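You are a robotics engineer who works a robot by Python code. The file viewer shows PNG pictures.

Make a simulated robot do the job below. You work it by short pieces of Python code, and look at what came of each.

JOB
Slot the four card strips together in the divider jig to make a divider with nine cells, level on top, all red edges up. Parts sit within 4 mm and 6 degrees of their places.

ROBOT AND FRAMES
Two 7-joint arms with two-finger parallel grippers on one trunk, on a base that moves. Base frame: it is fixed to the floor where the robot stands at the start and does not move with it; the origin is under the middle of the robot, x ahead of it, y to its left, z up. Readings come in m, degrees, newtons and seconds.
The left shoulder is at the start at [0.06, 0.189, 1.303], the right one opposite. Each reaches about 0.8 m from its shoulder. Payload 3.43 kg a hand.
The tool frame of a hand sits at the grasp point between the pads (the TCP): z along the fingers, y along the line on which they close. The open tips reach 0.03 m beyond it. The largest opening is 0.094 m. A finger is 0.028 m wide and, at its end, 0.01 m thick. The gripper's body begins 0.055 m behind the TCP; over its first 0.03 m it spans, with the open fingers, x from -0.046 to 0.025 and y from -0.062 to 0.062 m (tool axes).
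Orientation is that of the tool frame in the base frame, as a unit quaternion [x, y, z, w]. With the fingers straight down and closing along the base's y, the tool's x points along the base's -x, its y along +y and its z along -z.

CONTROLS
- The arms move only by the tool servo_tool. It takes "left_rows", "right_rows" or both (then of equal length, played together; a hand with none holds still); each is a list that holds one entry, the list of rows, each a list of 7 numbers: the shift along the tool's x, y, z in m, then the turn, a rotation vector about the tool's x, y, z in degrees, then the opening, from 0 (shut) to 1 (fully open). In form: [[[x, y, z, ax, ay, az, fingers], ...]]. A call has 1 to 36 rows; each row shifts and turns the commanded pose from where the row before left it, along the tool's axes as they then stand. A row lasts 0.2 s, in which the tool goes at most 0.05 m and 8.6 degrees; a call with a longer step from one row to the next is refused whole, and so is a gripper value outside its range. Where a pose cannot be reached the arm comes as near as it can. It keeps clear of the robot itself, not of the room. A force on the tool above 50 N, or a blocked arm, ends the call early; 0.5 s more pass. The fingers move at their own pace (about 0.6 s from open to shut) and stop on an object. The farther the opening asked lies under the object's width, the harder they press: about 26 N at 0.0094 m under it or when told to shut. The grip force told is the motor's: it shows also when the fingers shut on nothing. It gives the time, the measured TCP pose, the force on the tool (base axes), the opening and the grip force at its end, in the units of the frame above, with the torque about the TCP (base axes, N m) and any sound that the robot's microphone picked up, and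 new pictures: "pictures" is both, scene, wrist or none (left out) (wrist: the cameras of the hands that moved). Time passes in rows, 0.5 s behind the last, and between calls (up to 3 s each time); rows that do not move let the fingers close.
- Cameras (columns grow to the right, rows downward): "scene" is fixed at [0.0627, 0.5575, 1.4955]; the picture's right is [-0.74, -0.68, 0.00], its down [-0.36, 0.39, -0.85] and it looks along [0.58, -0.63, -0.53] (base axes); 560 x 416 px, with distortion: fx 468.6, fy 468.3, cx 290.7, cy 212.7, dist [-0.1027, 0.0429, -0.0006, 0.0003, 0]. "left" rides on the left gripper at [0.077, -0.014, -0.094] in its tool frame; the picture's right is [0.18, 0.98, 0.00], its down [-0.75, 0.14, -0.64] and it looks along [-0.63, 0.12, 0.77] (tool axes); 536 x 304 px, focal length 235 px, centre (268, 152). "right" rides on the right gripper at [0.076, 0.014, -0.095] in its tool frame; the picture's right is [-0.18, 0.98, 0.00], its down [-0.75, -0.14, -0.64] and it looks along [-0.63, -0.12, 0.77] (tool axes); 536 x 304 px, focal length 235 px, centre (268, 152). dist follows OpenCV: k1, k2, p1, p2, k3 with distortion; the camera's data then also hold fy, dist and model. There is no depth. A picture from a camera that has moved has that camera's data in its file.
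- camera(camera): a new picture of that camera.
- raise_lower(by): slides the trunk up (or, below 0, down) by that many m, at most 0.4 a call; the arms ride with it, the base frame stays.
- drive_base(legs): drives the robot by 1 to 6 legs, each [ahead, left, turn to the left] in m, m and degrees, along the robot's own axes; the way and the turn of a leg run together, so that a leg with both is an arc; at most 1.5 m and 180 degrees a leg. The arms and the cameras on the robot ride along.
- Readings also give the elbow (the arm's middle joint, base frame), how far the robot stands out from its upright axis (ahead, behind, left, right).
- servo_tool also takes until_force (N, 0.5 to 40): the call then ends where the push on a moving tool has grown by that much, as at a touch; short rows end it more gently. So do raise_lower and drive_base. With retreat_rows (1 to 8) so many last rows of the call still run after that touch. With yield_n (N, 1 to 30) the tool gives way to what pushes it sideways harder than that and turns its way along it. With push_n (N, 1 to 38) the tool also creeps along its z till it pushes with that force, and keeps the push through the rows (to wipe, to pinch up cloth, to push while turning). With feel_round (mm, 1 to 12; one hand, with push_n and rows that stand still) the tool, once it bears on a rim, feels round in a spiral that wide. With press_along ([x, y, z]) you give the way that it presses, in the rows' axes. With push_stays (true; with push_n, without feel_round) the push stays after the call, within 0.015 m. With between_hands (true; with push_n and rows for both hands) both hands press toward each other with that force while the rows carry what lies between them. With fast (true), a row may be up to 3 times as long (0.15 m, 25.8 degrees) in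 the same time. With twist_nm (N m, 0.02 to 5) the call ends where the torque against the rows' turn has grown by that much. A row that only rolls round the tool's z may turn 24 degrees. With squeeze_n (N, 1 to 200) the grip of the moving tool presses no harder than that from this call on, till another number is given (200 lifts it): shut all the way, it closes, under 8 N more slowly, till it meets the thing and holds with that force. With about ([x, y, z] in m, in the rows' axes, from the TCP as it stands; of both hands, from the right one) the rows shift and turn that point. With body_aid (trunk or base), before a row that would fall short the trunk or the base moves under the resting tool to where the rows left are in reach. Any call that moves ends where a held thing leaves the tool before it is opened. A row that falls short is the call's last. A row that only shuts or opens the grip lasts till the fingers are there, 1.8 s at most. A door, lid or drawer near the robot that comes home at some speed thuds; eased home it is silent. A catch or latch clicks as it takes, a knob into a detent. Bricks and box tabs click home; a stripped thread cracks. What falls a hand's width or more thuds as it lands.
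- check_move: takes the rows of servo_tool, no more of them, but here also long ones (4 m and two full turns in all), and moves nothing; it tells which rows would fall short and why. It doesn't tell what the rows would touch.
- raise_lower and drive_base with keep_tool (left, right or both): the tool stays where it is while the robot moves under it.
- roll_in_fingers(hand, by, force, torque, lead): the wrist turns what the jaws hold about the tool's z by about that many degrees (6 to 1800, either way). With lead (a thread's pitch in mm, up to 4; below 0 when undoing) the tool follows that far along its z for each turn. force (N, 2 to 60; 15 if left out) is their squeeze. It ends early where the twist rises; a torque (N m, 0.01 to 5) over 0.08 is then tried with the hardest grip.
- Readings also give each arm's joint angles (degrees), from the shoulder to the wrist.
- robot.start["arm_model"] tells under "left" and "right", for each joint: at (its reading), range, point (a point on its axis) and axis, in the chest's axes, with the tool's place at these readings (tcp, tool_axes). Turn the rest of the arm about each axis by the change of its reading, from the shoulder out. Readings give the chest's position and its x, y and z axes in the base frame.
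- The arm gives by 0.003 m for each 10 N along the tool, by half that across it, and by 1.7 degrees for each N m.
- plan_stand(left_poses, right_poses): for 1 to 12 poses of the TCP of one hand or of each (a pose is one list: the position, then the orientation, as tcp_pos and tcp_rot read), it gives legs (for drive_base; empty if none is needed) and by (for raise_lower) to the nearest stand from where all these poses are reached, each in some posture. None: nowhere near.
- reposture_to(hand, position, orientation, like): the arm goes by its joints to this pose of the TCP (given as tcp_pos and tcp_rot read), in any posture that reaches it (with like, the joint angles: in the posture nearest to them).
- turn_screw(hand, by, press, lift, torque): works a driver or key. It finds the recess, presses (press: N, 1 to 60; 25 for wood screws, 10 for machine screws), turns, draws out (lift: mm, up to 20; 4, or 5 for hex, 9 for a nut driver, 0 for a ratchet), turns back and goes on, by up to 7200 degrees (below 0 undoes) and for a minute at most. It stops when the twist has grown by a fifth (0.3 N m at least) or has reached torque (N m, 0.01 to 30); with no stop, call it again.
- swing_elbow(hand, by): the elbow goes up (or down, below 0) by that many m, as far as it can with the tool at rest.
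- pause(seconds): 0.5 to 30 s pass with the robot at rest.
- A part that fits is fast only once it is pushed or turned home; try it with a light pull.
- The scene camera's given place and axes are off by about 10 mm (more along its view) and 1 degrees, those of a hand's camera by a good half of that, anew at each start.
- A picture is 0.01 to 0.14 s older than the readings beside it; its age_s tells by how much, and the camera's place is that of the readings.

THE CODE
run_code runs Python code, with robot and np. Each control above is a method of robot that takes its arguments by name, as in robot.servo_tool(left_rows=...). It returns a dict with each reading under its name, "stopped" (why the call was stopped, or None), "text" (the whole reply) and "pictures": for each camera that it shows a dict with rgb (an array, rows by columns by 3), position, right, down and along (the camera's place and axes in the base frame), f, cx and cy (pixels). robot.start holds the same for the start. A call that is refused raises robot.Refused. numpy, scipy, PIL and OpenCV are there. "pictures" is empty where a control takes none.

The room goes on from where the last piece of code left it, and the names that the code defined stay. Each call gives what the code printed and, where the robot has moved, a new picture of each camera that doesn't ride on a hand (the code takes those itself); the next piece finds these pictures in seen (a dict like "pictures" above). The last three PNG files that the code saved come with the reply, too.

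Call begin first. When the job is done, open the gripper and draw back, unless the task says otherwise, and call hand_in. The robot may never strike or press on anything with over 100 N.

Request:
begin()

```text
The code runs in /workdir/runs/start0.
time: 0.0
left_tcp_pos: [0.4776, 0.2625, 1.1083]
left_tcp_rot: [0.001, 1.0, -0.001, 0.0]
left_ft_force: [-0.1, -1.5, -1.0]
left_torque: [0.02, 0.02, 0.0]
left_gripper_width: 0.0941
left_finger_force: 0.1
left_joint angles: [10.0, 35.8, 11.9, 96.2, 0.0, 36.1, -10.0]
left_elbow: [0.2894, 0.2316, 1.5133]
right_tcp_pos: [0.3361, -0.098, 1.1409]
right_tcp_rot: [-0.001, 1.0, 0.0, 0.0]
right_ft_force: [0.5, 0.5, -0.3]
right_torque: [0.0, 0.0, -0.04]
right_gripper_width: 0.094
right_finger_force: 0.0
right_joint angles: [-18.3, 11.5, 19.0, 124.2, 0.1, 25.2, 18.2]
right_elbow: [0.1964, -0.1461, 1.5767]
trunk travel left (down, up): [-0.875, 0.115]
robot x, y, heading: [0.0021, 0.0023, -0.1]
stands out: [0.525, 0.23, 0.324, 0.271]
chest position: [0.0015, 0.0018, 1.303]
chest axes: [[1.0, 0.0, -0.0016], [0.0, 1.0, -0.0005], [0.0016, 0.0005, 1.0]]
at 0 s; pictures: scene
```

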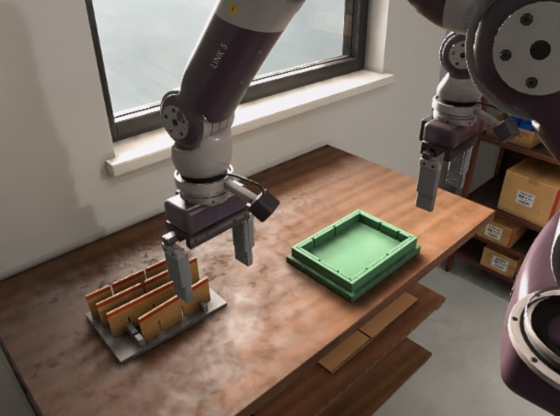

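```python
from PIL import Image
import cv2, json
print(robot.start.keys())
print(robot.start['arm_model'])
def save(p,name,s=2):
    im=Image.fromarray(p['rgb']); im=im.resize((im.width*s,im.height*s),Image.LANCZOS); im.save(name)
for c in ['scene','left','right']:
    r=robot.camera(camera=c)
    p=r['pictures'][c]
    print(c,{k:v for k,v in p.items() if k!='rgb'})
    save(p,c+'.png',2)
```

```text
dict_keys(['stopped', 'text', 'time', 'left_tcp_pos', 'left_tcp_rot', 'left_ft_force', 'left_torque', 'left_gripper_width', 'left_finger_force', 'left_joint angles', 'left_elbow', 'right_tcp_pos', 'right_tcp_rot', 'right_ft_force', 'right_torque', 'right_gripper_width', 'right_finger_force', 'right_joint angles', 'right_elbow', 'trunk travel left (down, up)', 'robot x, y, heading', 'stands out', 'chest position', 'chest axes', 'pictures', 'arm_model'])
{'left': {'at': [9.95, 35.81, 11.87, 96.19, 0.01, 36.1, -9.96], 'range': [[-129.0, 129.0], [-18.0, 155.0], [-26.0, 95.0], [2.0, 147.0], [-164.0, 164.0], [-115.0, 55.0], [-172.0, 172.0]], 'point': [[0.0581, 0.1883, -0.0994], [0.0579, 0.1882, 0.0006], [0.1492, 0.2042, 0.1295], [0.2877, 0.2285, 0.211], [0.3656, 0.2422, 0.1617], [0.4727, 0.261, 0.0133], [0.4728, 0.261, -0.0567]], 'axis': [[-0.0016, -0.0005, 1.0], [-0.1729, 0.9849, 0.0002], [-0.1729, 0.9849, 0.0002], [-0.1729, 0.9849, 0.0002], [-0.5821, -0.1023, 0.8066], [-0.1729, 0.9849, 0.0001], [-0.0022, -0.0005, 1.0]], 'slides': [False, False, False, False, False, False, False], 'tcp': [0.4732, 0.2611, -0.1917], 'tool_axes': [[-1.0, 0.0, -0.0022], [0.0, 1.0, 0.0005], [0.0022, 0.0005, -1.0]]}, 'right': {'at': [-18.32, 11.5, 19.05, 124.23, 0.06, 25.17, 18.24], 'range': [[-129.0, 129.0], [-18.0, 155.0], [-26.0, 95.0], [2.0, 147.0], [-164.0, 164.0], [-115.0, 55.0], [-172.0, 172.0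]], 'point': [[0.0581, -0.1894, -0.0996], [0.0579, -0.1895, 0.0004], [0.0877, -0.1796, 0.156], [0.1925, -0.1449, 0.2753], [0.2574, -0.1234, 0.2119], [0.3321, -0.0987, 0.0456], [0.3322, -0.0986, -0.0244]], 'axis': [[0.0016, 0.0005, -1.0], [-0.3143, 0.9493, 0.0], [-0.3143, 0.9493, 0.0], [-0.3143, 0.9493, 0.0], [0.4059, 0.1344, -0.904], [-0.3134, 0.9496, 0.0004], [0.0023, 0.0012, -1.0]], 'slides': [False, False, False, False, False, False, False], 'tcp': [0.3325, -0.0984, -0.1594], 'tool_axes': [[-1.0, -0.0004, -0.0023], [-0.0005, 1.0, 0.0012], [0.0023, 0.0012, -1.0]]}}
scene {'position': array([0.0627, 0.5575, 1.4955]), 'right': array([-0.7355, -0.6775,  0.    ]), 'down': array([-0.3559,  0.3864, -0.8509]), 'along': array([ 0.5765, -0.6259, -0.5253]), 'f': 468.6, 'cx': 290.7, 'cy': 212.7, 'fy': 468.3, 'dist': array([-0.1027,  0.0429, -0.0006,  0.0003,  0.    ]), 'model': 'radial', 'age_s': 0.025}
left {'position': array([0.4004, 0.2483, 1.2032]), 'right': array([-1.854e-01,  9.827e-01,  1.000e-04]), 'down': array([0.7534, 0.1421, 0.642 ]), 'along': array([ 0.6309,  0.1191, -0.7667]), 'f': 235.1, 'cx': 268.0, 'cy': 152.0, 'age_s': 0.024}
right {'position': array([ 0.2592, -0.0832,  1.2369]), 'right': array([0.1838, 0.983 , 0.    ]), 'down': array([ 0.7543, -0.141 ,  0.6413]), 'along': array([ 0.6304, -0.1178, -0.7673]), 'f': 235.1, 'cx': 268.0, 'cy': 152.0, 'age_s': 0.041}
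at 0 s; pictures: scene.png, left.png, right.png
```

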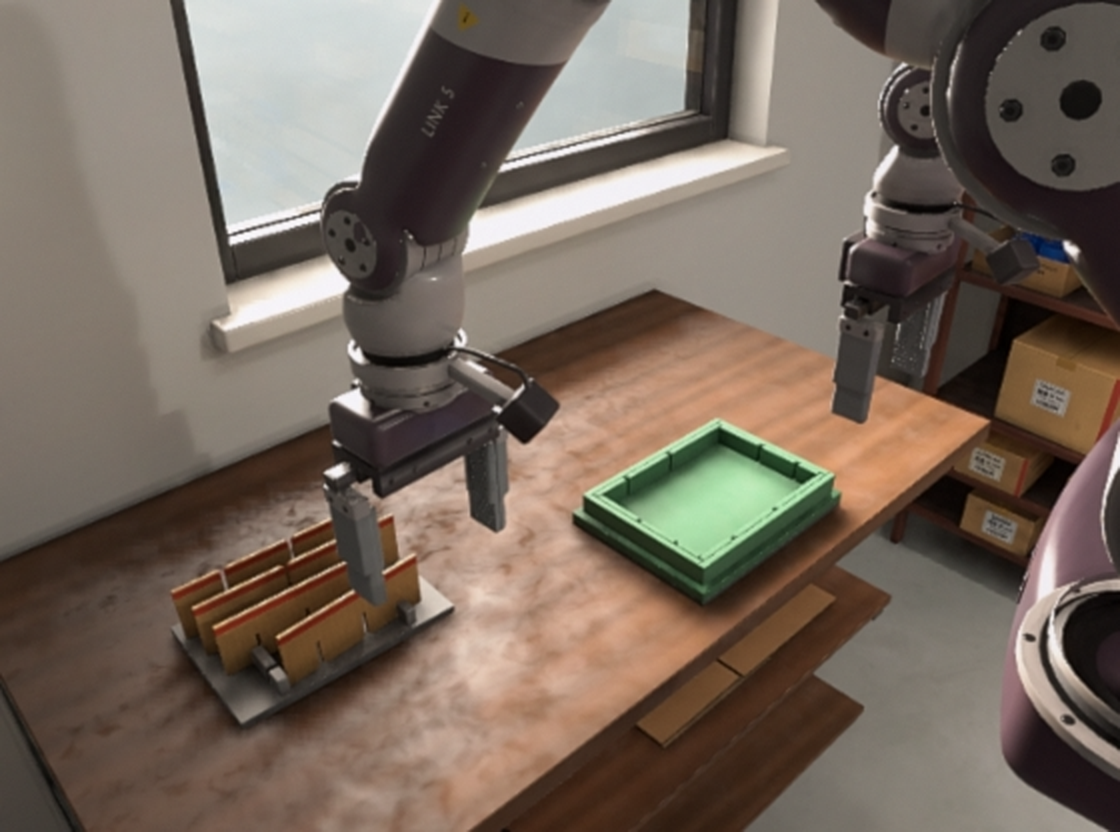

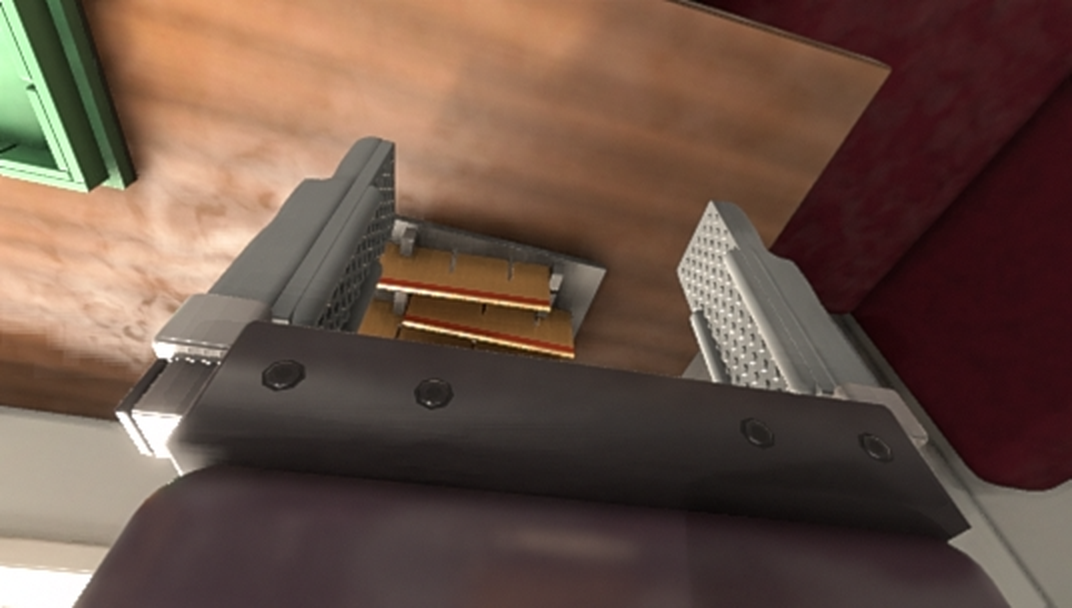

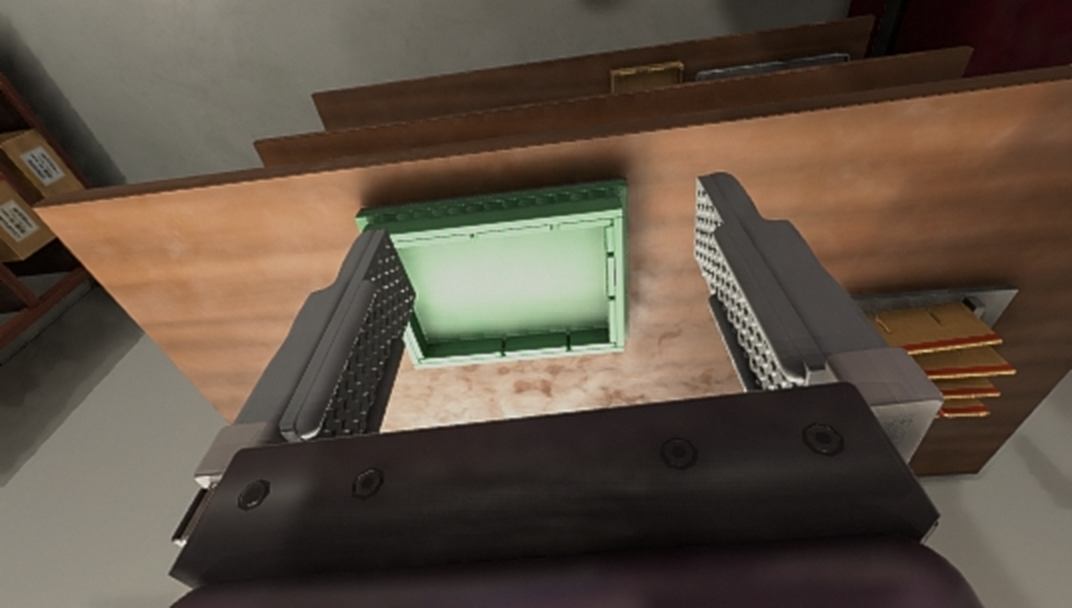

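```python
from scipy.spatial.transform import Rotation as Rot
def crop(p,box,name,s=6):
    im=Image.fromarray(p['rgb']).crop(box); im=im.resize((im.width*s,im.height*s),Image.BICUBIC); im.save(name)
def camR(p): return np.array([p['right'],p['down'],p['along']])
def ray(p,u,v):
    f=p['f']; fy=p.get('fy',f)
    if 'dist' in p:
        K=np.array([[f,0,p['cx']],[0,fy,p['cy']],[0,0,1]])
        x,y=cv2.undistortPoints(np.array([[[u,v]]],float),K,np.array(p['dist']))[0,0]
    else: x,y=(u-p['cx'])/f,(v-p['cy'])/fy
    d=camR(p).T@np.array([x,y,1.]); return d/np.linalg.norm(d)
def onz(p,u,v,z):
    d=ray(p,u,v); o=np.array(p['position']); return o+d*(z-o[2])/d[2]
def proj(p,X):
    X=np.atleast_2d(X); c=(X-np.array(p['position']))@camR(p).T
    x=c[:,0]/c[:,2]; y=c[:,1]/c[:,2]
    if 'dist' in p:
        k1,k2,p1,p2,k3=p['dist']; r2=x*x+y*y; g=1+k1*r2+k2*r2**2+k3*r2**3
        x,y=x*g+2*p1*x*y+p2*(r2+2*x*x), y*g+p1*(r2+2*y*y)+2*p2*x*y
    return np.c_[x*p['f']+p['cx'],y*p.get('fy',p['f'])+p['cy']]
def tri(obs):
    A=np.zeros((3,3));b=np.zeros(3)
    for p,u,v in obs:
        d=ray(p,u,v);M=np.eye(3)-np.outer(d,d);A+=M;b+=M@np.array(p['position'])
    X=np.linalg.solve(A,b)
    return X,[np.round(proj(p,X)[0]-[u,v],1) for p,u,v in obs]
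P0={c:robot.camera(camera=c)['pictures'][c] for c in ['scene','left','right']}
crop(P0['scene'],(70,240,240,370),'a.png',6)
crop(P0['scene'],(275,195,435,315),'b.png',6)
S,L,R=P0['scene'],P0['left'],P0['right']
print(tri([(S,573/2,517/2),(R,624/2,349/2)]))
print(tri([(S,703/2,602/2),(R,627/2,181/2)]))
print(tri([(S,244/2,724/2),(R,1018/2,290/2),(L,605/2,268/2)]))
print(tri([(S,989/2,421/2),(R,35/2,207/2)]))
```

```text
(array([ 0.64332434, -0.05482694,  0.86028938]), [array([-1.2, -2.5]), array([-0.1, -2.8])])
(array([ 0.44822106, -0.03895401,  0.85702296]), [array([-0.4, -0.5]), array([-0.1, -0.7])])
(array([0.64562518, 0.35694724, 0.85016172]), [array([1.3, 1.6]), array([ 1.4, -1.9]), array([-1.6,  3.8])])
(array([ 0.36586972, -0.53822761,  0.87837998]), [array([-2. , -0.3]), array([-3.5, -2.1])])
at 0 s; pictures: a.png, b.png
```

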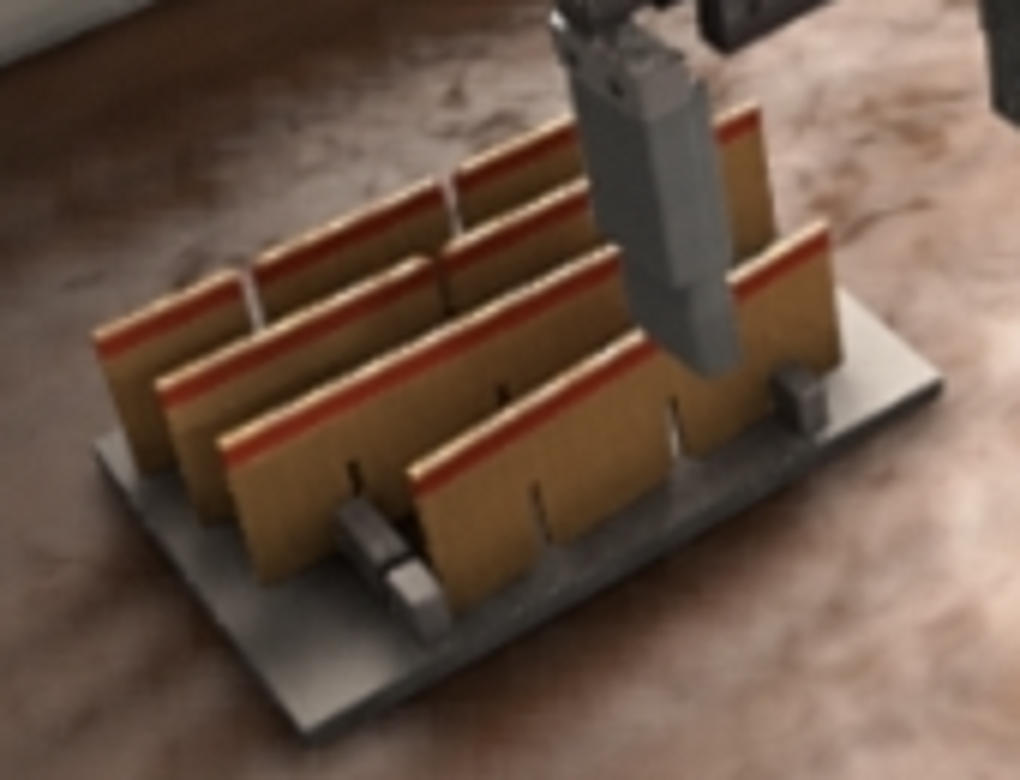

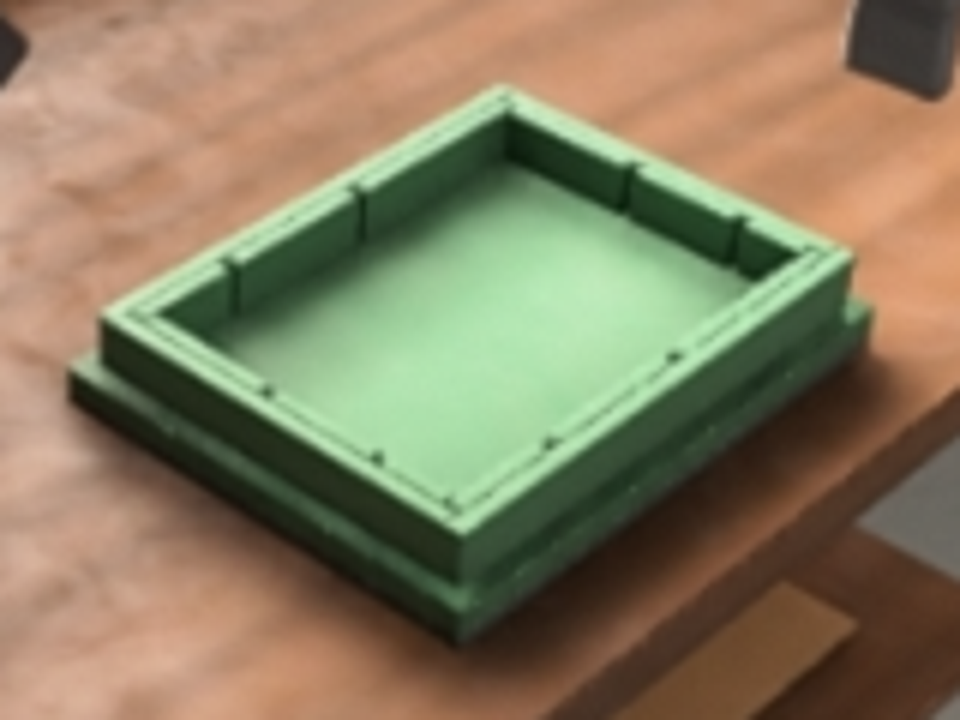

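```python
ST={'r':robot.start}
def upd(r): ST['r']=r; return r
def pose(h,r=None):
    r=r or ST['r']; return np.array(r[h+'_tcp_pos'],float),Rot.from_quat(r[h+'_tcp_rot'])
DOWN=Rot.from_quat([0,1,0,0])
def ori(yaw=0,pitch=0,roll=0):
    # yaw about base z, then pitch about tool y, roll about tool x
    return Rot.from_euler('z',yaw,degrees=True)*DOWN*Rot.from_euler('y',pitch,degrees=True)*Rot.from_euler('x',roll,degrees=True)
def mkrows(p0,R0,p1,R1,g,step=0.03,astep=6,n=None):
    p0=np.array(p0,float);p1=np.array(p1,float)
    rv=(R0.inv()*R1).as_rotvec()
    if n is None: n=max(1,int(np.ceil(np.linalg.norm(p1-p0)/step)),int(np.ceil(np.degrees(np.linalg.norm(rv))/astep)))
    rows=[];Rc=R0
    for i in range(n):
        d=Rc.inv().apply((p1-p0)/n)
        rows.append([*map(float,d),*map(float,np.degrees(rv/n)),float(g)])
        Rc=Rc*Rot.from_rotvec(rv/n)
    return rows
def q(R): return [float(v) for v in R.as_quat()]
for p in [[0.66,0.25,0.91],[0.78,0.25,0.91],[0.54,-0.16,0.91],[0.54,-0.16,1.0]]:
    for yaw in [90,-90,0]:
        p0,R0=pose('left')
        r=robot.check_move(left_rows=[mkrows(p0,R0,p,ori(yaw),1,0.1,20)])
        print(p,yaw,r['text'][:400])
print(robot.plan_stand(left_poses=[[0.78,0.25,0.91,*q(ori(90))],[0.78,0.25,1.0,*q(ori(90))],[0.54,-0.2,0.9,*q(ori(90))],[0.54,-0.2,0.9,*q(ori(-90))],[0.54,-0.2,1.0,*q(ori(0))]])['text'])
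```

```text
[0.66, 0.25, 0.91] 90 left hand would fall short: row 4, 5 (row 4: joint 6 at its end (1 is at the shoulder); short by 0.003 m and 1.0 degrees; no clear posture reaches the last pose from here; it does with the base 0.1 m ahead and 0.0 to the left; it does with the tool turned by [0.0, -30.0, 0.0] degrees about the base axes; with body_aid the robot looks for a place from which the rows are in reach)
[0.66, 0.25, 0.91] -90 left hand would fall short: row 4, 5 (row 4: joint 6 at its end (1 is at the shoulder); short by 0.003 m and 1.0 degrees; no clear posture reaches the last pose from here; it does with the base 0.1 m ahead and 0.0 to the left; it does with the tool turned by [0.0, -30.0, 0.0] degrees about the base axes; with body_aid the robot looks for a place from which the rows are in reach)
[0.66, 0.25, 0.91] 0 left hand would fall short: row 3 (row 3: joint 6 at its end (1 is at the shoulder); short by 0.057 m and 0.0 degrees; no clear posture reaches the last pose from here; it does with the base 0.1 m ahead and 0.0 to the left; it does with the tool turned by [0.0, -30.0, 0.0] degrees about the base axes; with body_aid the robot looks for a place from which the rows are in reach)
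[0.78, 0.25, 0.91] 90 left hand would fall short: row 3, 4, 5 (row 3: joint 6 at its end (1 is at the shoulder); short by 0.049 m and 12.0 degrees; no clear posture reaches the last pose from here; it does with the base 0.2 m ahead and 0.0 to the left and the trunk moved by -0.15; with body_aid the robot looks for a place from which the rows are in reach)
[0.78, 0.25, 0.91] -90 left hand would fall short: row 3, 4, 5 (row 3: joint 6 at its end (1 is at the shoulder); short by 0.049 m and 12.0 degrees; no clear posture reaches the last pose from here; it does with the base 0.2 m ahead and 0.0 to the left and the trunk moved by -0.15; with body_aid the robot looks for a place from which the rows are in reach)
[0.78, 0.25, 0.91] 0 left hand would fall short: row 2, 3, 4 (row 2: joint 6 at its end (1 is at the shoulder); short by 0.013 m and 0.0 degrees; no clear posture reaches the last pose from here; it does with the base 0.2 m ahead and 0.0 to the left and the trunk moved by -0.15; with body_aid the robot looks for a place from which the rows are in reach)
[0.54, -0.16, 0.91] 90 left hand would fall short: row 5 (row 5: the arm would meet the other arm; short by 0.058 m and 11.0 degrees; no clear posture reaches the last pose from here; it does with the base 0.0 m ahead and -0.1 to the left and the trunk moved by -0.15; with body_aid the robot looks for a place from which the rows are in reach)
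[0.54, -0.16, 0.91] -90 left hand would fall short: row 5 (row 5: the arm would meet the other arm; short by 0.058 m and 11.0 degrees; no clear posture reaches the last pose from here; it does with the base 0.0 m ahead and -0.1 to the left and the trunk moved by -0.15; with body_aid the robot looks for a place from which the rows are in reach)
[0.54, -0.16, 0.91] 0 left hand would fall short: row 5 (row 5: joint 6 at its end (1 is at the shoulder); short by 0.057 m and 0.0 degrees; no clear posture reaches the last pose from here; it does with the base 0.0 m ahead and -0.1 to the left and the trunk moved by -0.15; with body_aid the robot looks for a place from which the rows are in reach)
[0.54, -0.16, 1.0] 90 left hand would fall short: row 5 (row 5: joint 6 at its end (1 is at the shoulder); short by 0.049 m and 10.0 degrees; no clear posture reaches the last pose from here; it does with the base 0.0 m ahead and -0.1 to the left; it does with the tool turned by [-21.0, -21.0, 0.0] degrees about the base axes; with body_aid the robot looks for a place from which the rows are in reach)
[0.54, -0.16, 1.0] -90 left hand would fall short: row 5 (row 5: joint 6 at its end (1 is at the shoulder); short by 0.049 m and 10.0 degrees; no clear posture reaches the last pose from here; it does with the base 0.0 m ahead and -0.1 to the left; it does with the tool turned by [-21.0, -21.0, 0.0] degrees about the base axes; with body_aid the robot looks for a place from which the rows are in reach)
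[0.54, -0.16, 1.0] 0 left hand would fall short: row 5 (row 5: joint 6 at its end (1 is at the shoulder); short by 0.047 m and 0.0 degrees; no clear posture reaches the last pose from here; it does with the base 0.0 m ahead and -0.1 to the left; it does with the tool turned by [-21.0, -21.0, 0.0] degrees about the base axes; with body_aid the robot looks for a place from which the rows are in reach)
legs: [[0.15, 0.075, 0.0], [0.0, 0.0, -60.0]]
by: -0.1
at 0 s; pictures: scene
```

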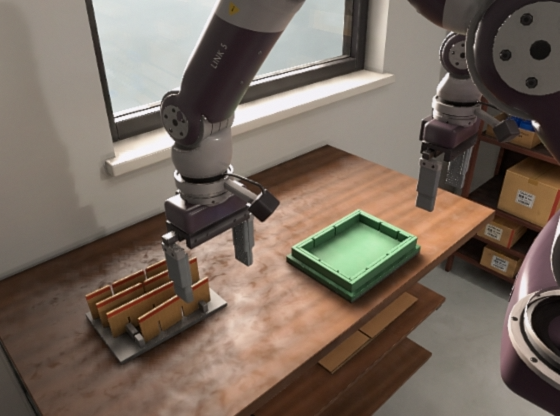

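```python
np.set_printoptions(precision=4,suppress=True,linewidth=150)
z=0.855
print('table front (R cam)',onz(R,35/2,207/2,z),onz(R,1070/2,80/2,z),onz(R,550/2,143/2,z))
print('table (L cam)',onz(L,890/2,68/2,z),onz(L,680/2,2/2,z),onz(L,775/2,245/2,z))
print('table (S cam)',onz(S,989/2,421/2,z),onz(S,655/2,290/2,z),onz(S,2/2,563/2,z),onz(S,2/2,680/2,z),onz(S,85/2,830/2,z),onz(S,500/2,800/2,z))
def sc(u,v): return 70+u/6-0.5+1/12,240+v/6-0.5+1/12
for n,(u,v) in dict(a=(97,450),b=(305,730),c=(943,380)).items(): print('rack',n,onz(S,*sc(u,v),z+0.006))
for n,(u,v) in dict(a=(97,335),b=(158,383),c=(222,440),d=(410,468),e=(828,224),f=(757,106)).items(): print('top',n,onz(S,*sc(u,v),z+0.056))
print(tri([(S,*sc(410,468)),(R,1001/2,340/2),(L,551/2,309/2)]))
print(tri([(S,*sc(222,440)),(R,1016/2,372/2),(L,574/2,355/2)]))
for k in ['legs','by']: pass
print(robot.plan_stand(left_poses=[[0.75,0.25,0.91,*q(ori(90))],[0.75,0.25,0.98,*q(ori(90))]])['text'])
```

```text
table front (R cam) [ 0.3776 -0.5655  0.855 ] [0.43   0.2962 0.855 ] [ 0.4053 -0.0988  0.855 ]
table (L cam) [0.4366 0.5002 0.855 ] [0.427  0.3454 0.855 ] [0.5821 0.4952 0.855 ]
table (S cam) [ 0.3728 -0.5824  0.855 ] [ 0.9712 -0.614   0.855 ] [1.0346 0.4288 0.855 ] [0.8561 0.4912 0.855 ] [0.6422 0.5034 0.855 ] [0.4277 0.2571 0.855 ]
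rack a [0.7963 0.3479 0.861 ]
rack b [0.644 0.361 0.861]
rack c [0.6221 0.1365 0.861 ]
top a [0.7867 0.3397 0.911 ]
top b [0.7522 0.337  0.911 ]
top c [0.715  0.3358 0.911 ]
top d [0.6636 0.3027 0.911 ]
top e [0.6617 0.1466 0.911 ]
top f [0.7297 0.1231 0.911 ]
(array([0.6557, 0.305 , 0.9088]), [array([1.6, 3.7]), array([ 1.8, -0.5]), array([-2.5,  4.3])])
(array([0.7064, 0.3378, 0.9095]), [array([1.6, 3.5]), array([ 1.2, -0.9]), array([-1.9,  4.5])])
legs: [[0.225, 0.075, 0.0]]
by: -0.1
at 0 s; pictures: scene
```

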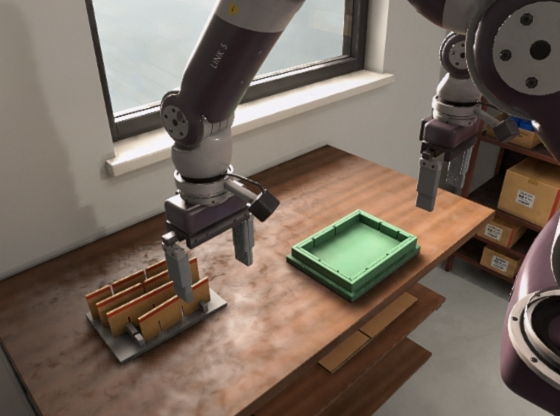

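```python
def grip(h): return min(1,max(0,ST['r'][h+'_gripper_width']/0.094))
G={'left':1.0,'right':1.0}
def move(h,p,R=None,g=None,step=0.03,astep=6,check=True,hold=0,**kw):
    p0,R0=pose(h)
    if R is None: R=R0
    if g is None: g=G[h]
    G[h]=g
    rows=mkrows(p0,R0,p,R,g,step,astep)+[[0,0,0,0,0,0,float(g)]]*hold
    if check:
        t=robot.check_move(**{h+'_rows':[rows[:36]]})['text']
        if 'fall short' in t: print('CHECK',t); return None
    r=None
    for i in range(0,len(rows),36):
        r=upd(robot.servo_tool(**{h+'_rows':[rows[i:i+36]]},**kw))
        if r['stopped']: print('STOPPED',r['stopped']); break
    return r
def show(h):
    p,R=pose(h); r=ST['r']
    e=(R*DOWN.inv()).as_euler('xyz',degrees=True)
    print(h,p,'rpy',e.round(2),'F',r[h+'_ft_force'],'T',r[h+'_torque'],'w',r[h+'_gripper_width'],'gf',r[h+'_finger_force'],'J',r[h+'_joint angles'])
PICS=[]
def snap(c,name=None,s=2):
    r=robot.camera(camera=c); p=r['pictures'][c]
    p['cam']=c
    if c!='scene': p['tcp'],p['R']=pose(c)
    PICS.append(p)
    if name: save(p,name,s)
    return p
r=move('left',[0.42,0.2625,1.13],ori(-120))
show('left'); print(r['text'])
p=snap('left','a.png')
```

```text
left [0.4183 0.2628 1.1306] rpy [  -0.12   -0.2  -119.74] F [0.6, 0.0, 0.3] T [-0.01, 0.0, -0.01] w 0.0941 gf 0.0 J [11.6, 23.6, 16.2, 108.2, 0.2, 32.1, -131.4]
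time: 5.1
left_tcp_pos: [0.4183, 0.2628, 1.1306]
left_tcp_rot: [0.865, 0.502, -0.002, 0.0]
left_ft_force: [0.6, 0.0, 0.3]
left_torque: [-0.01, 0.0, -0.01]
left_gripper_width: 0.0941
left_finger_force: 0.0
left_joint angles: [11.6, 23.6, 16.2, 108.2, 0.2, 32.1, -131.4]
left_elbow: [0.2485, 0.2252, 1.5452]
right_tcp_pos: [0.3365, -0.0982, 1.1413]
right_tcp_rot: [-0.001, 1.0, 0.0, 0.0]
right_ft_force: [-0.2, 0.6, 0.2]
right_torque: [0.02, -0.01, -0.03]
right_gripper_width: 0.094
right_finger_force: 0.0
right_joint angles: [-18.3, 11.6, 19.0, 124.1, 0.0, 25.4, 18.2]
right_elbow: [0.1964, -0.1461, 1.5767]
left joints allow a turn about the tool's z of: [40.0, -300.0]
trunk travel left (down, up): [-0.875, 0.115]
robot x, y, heading: [0.0021, 0.0023, -0.1]
stands out: [0.48, 0.23, 0.362, 0.271]
chest position: [0.0012, 0.0018, 1.303]
chest axes: [[1.0, 0.0, -0.0014], [0.0, 1.0, -0.0005], [0.0014, 0.0005, 1.0]]
at 5 s; pictures: scene, a.png
```

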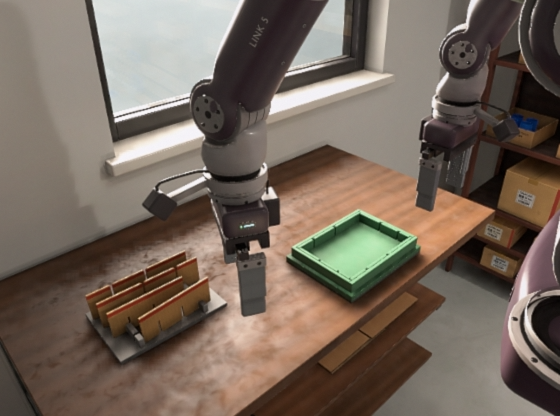

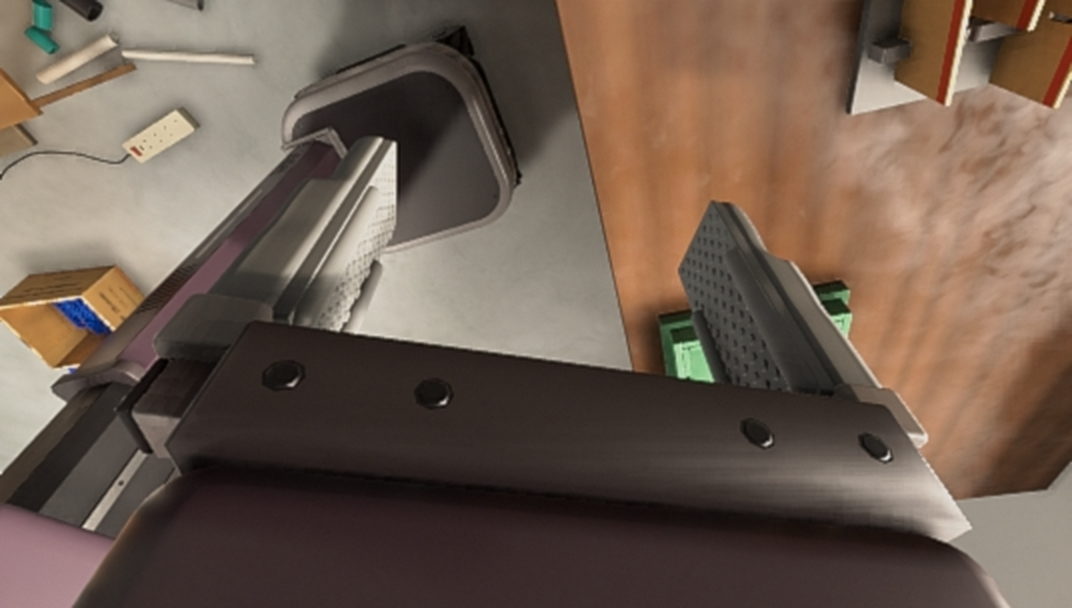

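```python
for z in [0.05,0.15,0.25]:
    print(z,[onz(p,u/2,v/2,z)[:2] for u,v in [(465,28),(521,180),(440,45),(512,195),(290,105),(400,250),(470,70)]])
print('edge',onz(p,556/2,2/2,0.855),onz(p,632/2,368/2,0.855))
S1=snap('scene'); crop(S1,(70,240,240,370),'a.png',6)
crop(p,(120,0,300,140),'b.png',5)
```

```text
0.05 [array([0.2305, 0.1985]), array([ 0.2231, -0.1753]), array([0.1638, 0.1864]), array([ 0.1846, -0.2085]), array([-0.2366,  0.188 ]), array([-0.1953, -0.2671]), array([0.2059, 0.1174])]
0.15 [array([0.2487, 0.2102]), array([ 0.2419, -0.1319]), array([0.1876, 0.1991]), array([ 0.2067, -0.1622]), array([-0.1787,  0.2006]), array([-0.1409, -0.2158]), array([0.2262, 0.136 ])]
0.25 [array([0.2668, 0.2219]), array([ 0.2607, -0.0884]), array([0.2115, 0.2119]), array([ 0.2288, -0.1159]), array([-0.1208,  0.2132]), array([-0.0866, -0.1645]), array([0.2464, 0.1546])]
edge [0.4407 0.2867 0.855 ] [ 0.4155 -0.0872  0.855 ]
at 5 s; pictures: a.png, b.png
```

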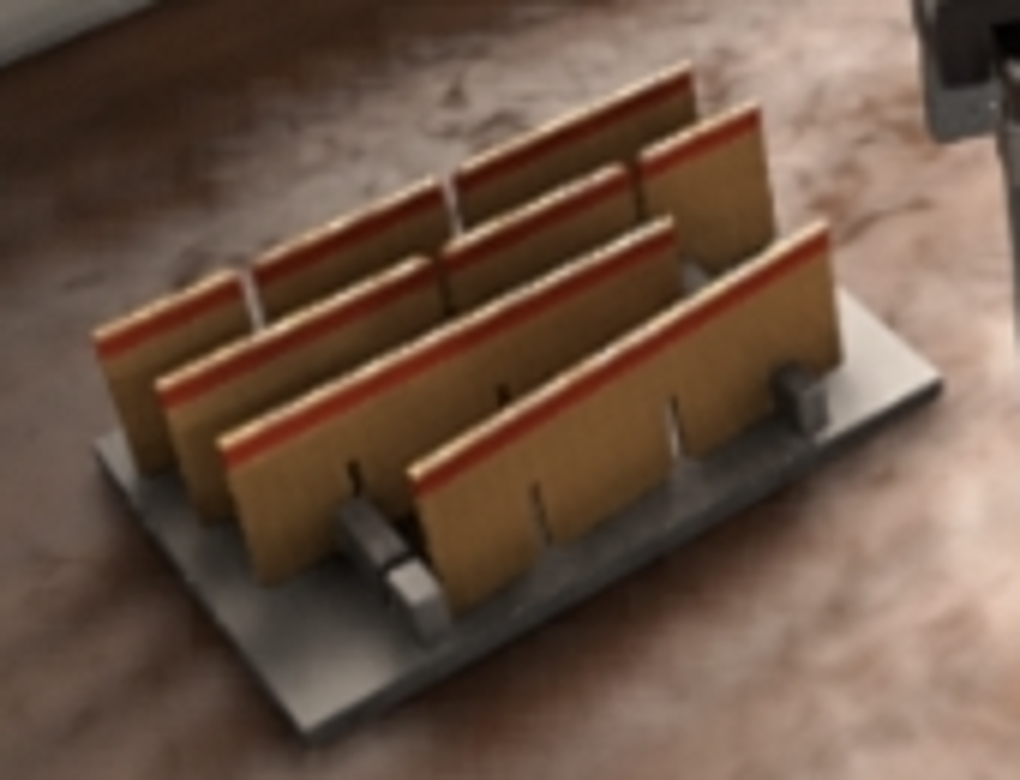

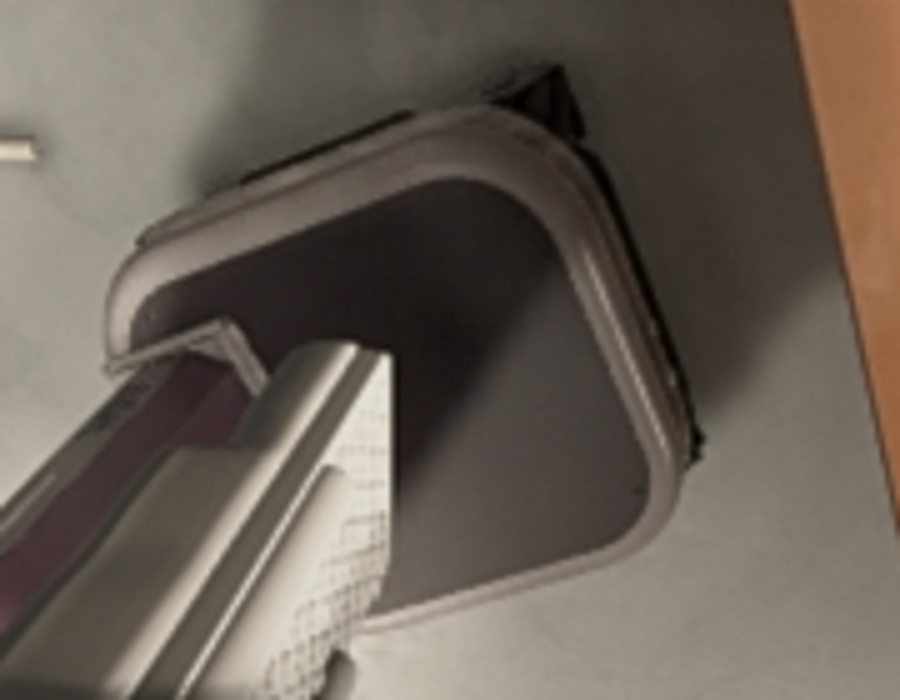

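```python
print(tri([(S,890/2,597/2),(R,255/2,141/2)]))
print(tri([(S,863/2,708/2),(R,313/2,94/2)]))
AM=robot.start['arm_model']
def fk(h,J):
    m=AM[h]; 
    pts=[np.array(x) for x in m['point']]+[np.array(m['tcp'])]; ax=[np.array(a)/np.linalg.norm(a) for a in m['axis']]
    Rt=Rot.from_matrix(np.array(m['tool_axes']).T)
    for i in range(7):
        Q=Rot.from_rotvec(ax[i]*np.radians(J[i]-m['at'][i]))
        for k in range(i+1,8): pts[k]=pts[i]+Q.apply(pts[k]-pts[i])
        for k in range(i+1,7): ax[k]=Q.apply(ax[k])
        Rt=Q*Rt
    return pts,Rt
# reach with tool down: j2+j3+j4+j6 = 180
best={}
for j2 in range(-18,155,4):
  for j3 in range(-26,96,6):
    for j6 in [50]:
        j4=180-j2-j3-j6
        if not 4<=j4<=145: continue
        pts,Rt=fk('left',[0,j2,j3,j4,0,j6,0]); t=pts[-1]
        k=round(t[2]/0.04)*0.04
        a=best.get(k,[9,0]); best[k]=[min(a[0],t[0]-0.058),max(a[1],t[0]-0.058)]
for k in sorted(best): print(round(k,2),np.round(best[k],3))
```

```text
(array([ 0.4461, -0.5641,  0.5127]), [array([-0.9, -0.4]), array([-0.7, -0.8])])
(array([ 0.4488, -0.5712,  0.2515]), [array([-1. , -0.4]), array([-0.6, -0.8])])
-0.6 [0.422 0.453]
-0.56 [0.456 0.485]
-0.52 [0.487 0.513]
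-0.48 [0.496 0.531]
-0.44 [0.491 0.542]
-0.4 [0.478 0.549]
-0.36 [0.436 0.551]
-0.32 [0.417 0.55 ]
-0.28 [0.403 0.546]
-0.24 [0.373 0.537]
-0.2 [0.343 0.521]
-0.16 [0.334 0.5  ]
-0.12 [0.309 0.469]
-0.08 [0.272 0.427]
-0.04 [0.176 0.361]
at 5 s; pictures: none, as the robot has not moved
```

```python
move('left',[0.42,0.2625,1.13],ori(0))
r=upd(robot.drive_base(legs=[[0.0,0,-14],[0.172,0.043,0]]))
print(r['text'])
snap('left','a.png'); snap('right','b.png')
```

```text
time: 12.6
left_tcp_pos: [0.646, 0.1485, 1.1318]
left_tcp_rot: [0.126, 0.992, 0.0, 0.0]
left_ft_force: [-0.7, 0.0, -1.4]
left_torque: [0.01, -0.02, -0.01]
left_gripper_width: 0.0941
left_finger_force: 0.0
left_joint angles: [11.4, 22.7, 17.6, 107.4, -0.2, 32.2, -11.3]
left_elbow: [0.469, 0.1568, 1.5459]
right_tcp_pos: [0.4768, -0.1795, 1.1417]
right_tcp_rot: [0.126, 0.992, 0.0, -0.001]
right_ft_force: [0.9, 0.8, 0.0]
right_torque: [0.02, -0.02, 0.0]
right_gripper_width: 0.094
right_finger_force: 0.1
right_joint angles: [-18.4, 11.5, 19.0, 124.2, 0.0, 25.2, 18.3]
right_elbow: [0.329, -0.1894, 1.577]
trunk travel left (down, up): [-0.875, 0.115]
robot x, y, heading: [0.17, -0.0004, -14.5]
stands out: [0.468, 0.264, 0.324, 0.271]
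chest position: [0.1766, -0.0018, 1.3025]
chest axes: [[0.9685, -0.2488, -0.002], [0.2488, 0.9685, -0.0006], [0.0021, 0.0001, 1.0]]
at 13 s; pictures: scene, a.png, b.png
```

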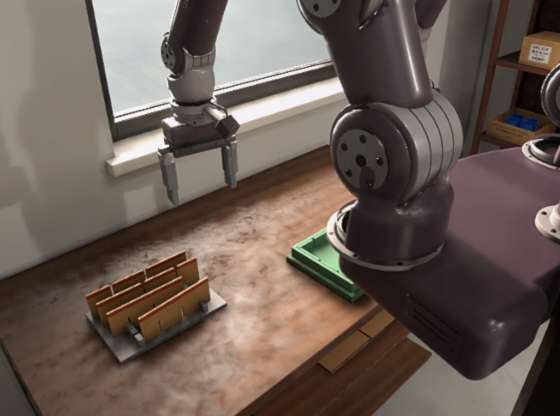

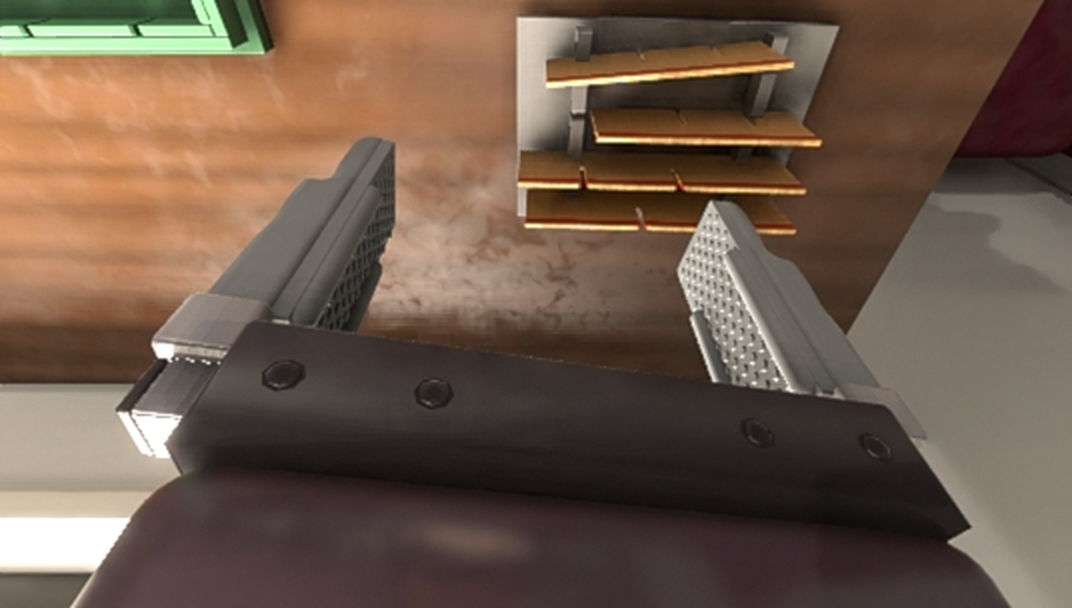

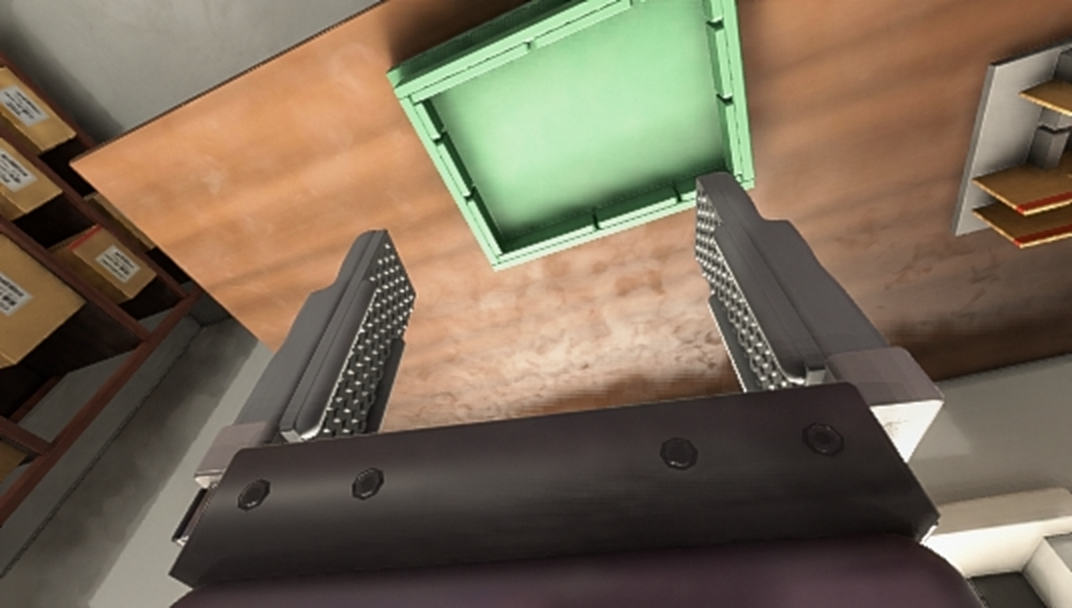

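```python
r=upd(robot.raise_lower(by=-0.04)); show('left'); show('right')
RV=[]
for pos,Rr in [([0.71,0.235,1.0],ori(-14)),([0.73,0.27,1.0],ori(75)),([0.72,0.21,1.0],ori(-100))]:
    r=move('left',pos,Rr,hold=2)
    if r is None: continue
    show('left')
    RV.append(snap('left','v%d.png'%len(RV)))
```

```text
left [0.6455 0.1477 1.0925] rpy [  0.     0.   -14.48] F [0.2, -1.0, 0.3] T [-0.01, 0.04, 0.02] w 0.0941 gf 0.1 J [11.4, 22.5, 18.2, 106.9, -0.2, 32.2, -11.3]
right [ 0.4754 -0.1792  1.1009] rpy [ -0.01   0.11 -14.48] F [-1.5, 0.3, 1.0] T [0.02, 0.0, 0.0] w 0.094 gf 0.1 J [-18.4, 12.0, 18.7, 124.4, 0.0, 24.9, 18.3]
left [0.7088 0.2352 0.9985] rpy [  0.1    0.13 -14.01] F [-0.8, 0.4, 0.1] T [-0.04, 0.0, 0.02] w 0.0941 gf 0.1 J [23.4, 44.2, 18.0, 87.6, -0.3, 30.1, -22.7]
left [0.732  0.2712 1.0005] rpy [-0.02  0.16 74.89] F [0.1, -0.1, 1.2] T [0.0, -0.01, 0.03] w 0.0941 gf 0.1 J [27.5, 48.4, 15.8, 80.2, 0.3, 35.5, 61.5]
left [0.7212 0.2089 1.0005] rpy [ -0.26   0.22 -99.82] F [-0.3, 0.9, 0.2] T [-0.02, 0.01, 0.01] w 0.0941 gf 0.2 J [19.8, 44.1, 19.7, 84.1, -0.4, 32.1, -104.8]
at 26 s; pictures: scene, v0.png, v1.png, v2.png
```

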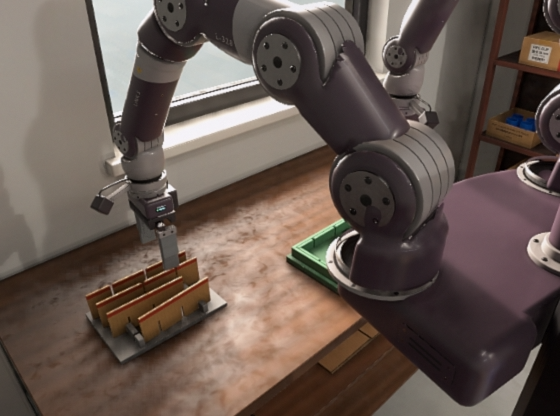

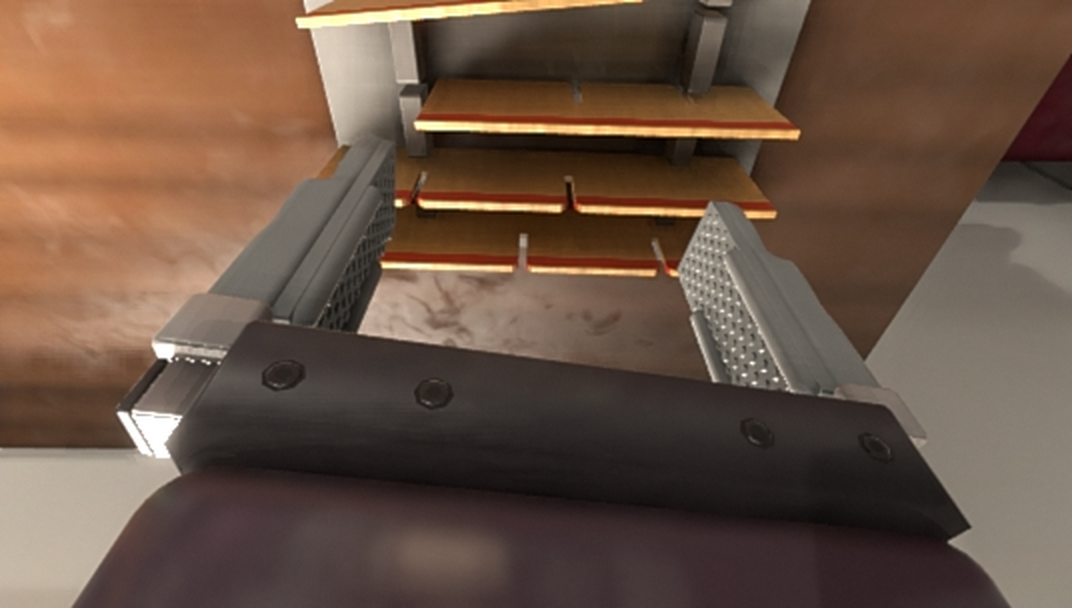

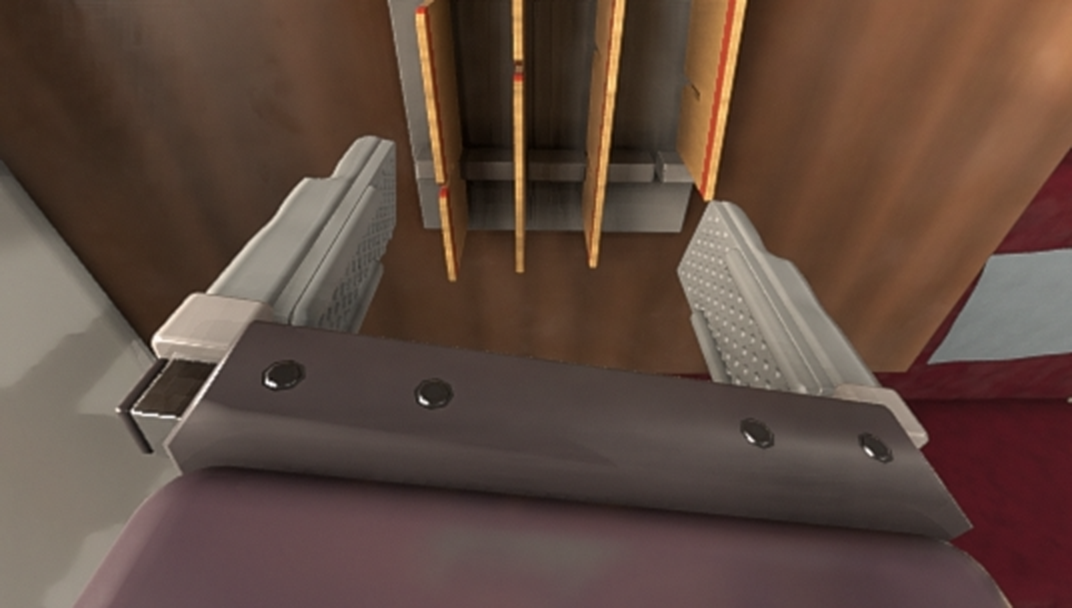

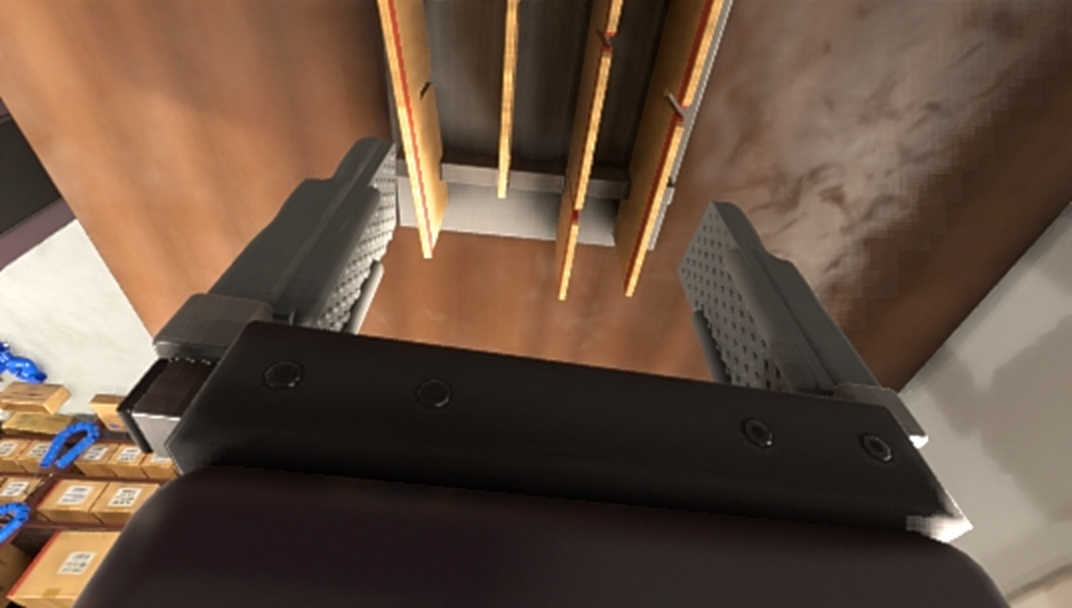

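```python
for pos,Rr in [([0.66,0.235,1.02],ori(-14)),([0.62,0.235,0.97],ori(-14,-25)),([0.74,0.235,1.05],ori(-14,10))]:
    r=move('left',pos,Rr,hold=2)
    if r is None: continue
    show('left')
    RV.append(snap('left','v%d.png'%len(RV)))
```

```text
left [0.6595 0.2353 1.0204] rpy [ -0.17  -0.48 -14.25] F [0.8, 0.2, -0.2] T [-0.01, -0.01, 0.01] w 0.0941 gf 0.0 J [24.8, 32.0, 25.0, 97.6, 0.8, 25.0, -25.3]
left [0.6204 0.2337 0.9697] rpy [  0.08 -25.24 -14.02] F [-0.1, 0.9, -0.4] T [0.01, 0.02, 0.0] w 0.0941 gf 0.0 J [33.4, -8.5, 94.2, 72.6, 89.4, 13.3, -119.8]
left [0.7382 0.2369 1.0493] rpy [ -0.13  10.51 -13.98] F [-0.2, 0.2, -0.4] T [0.01, 0.04, 0.0] w 0.0941 gf 0.0 J [21.5, 63.1, -16.9, 88.4, -4.4, 55.3, -18.3]
at 33 s; pictures: scene, v3.png, v4.png, v5.png
```

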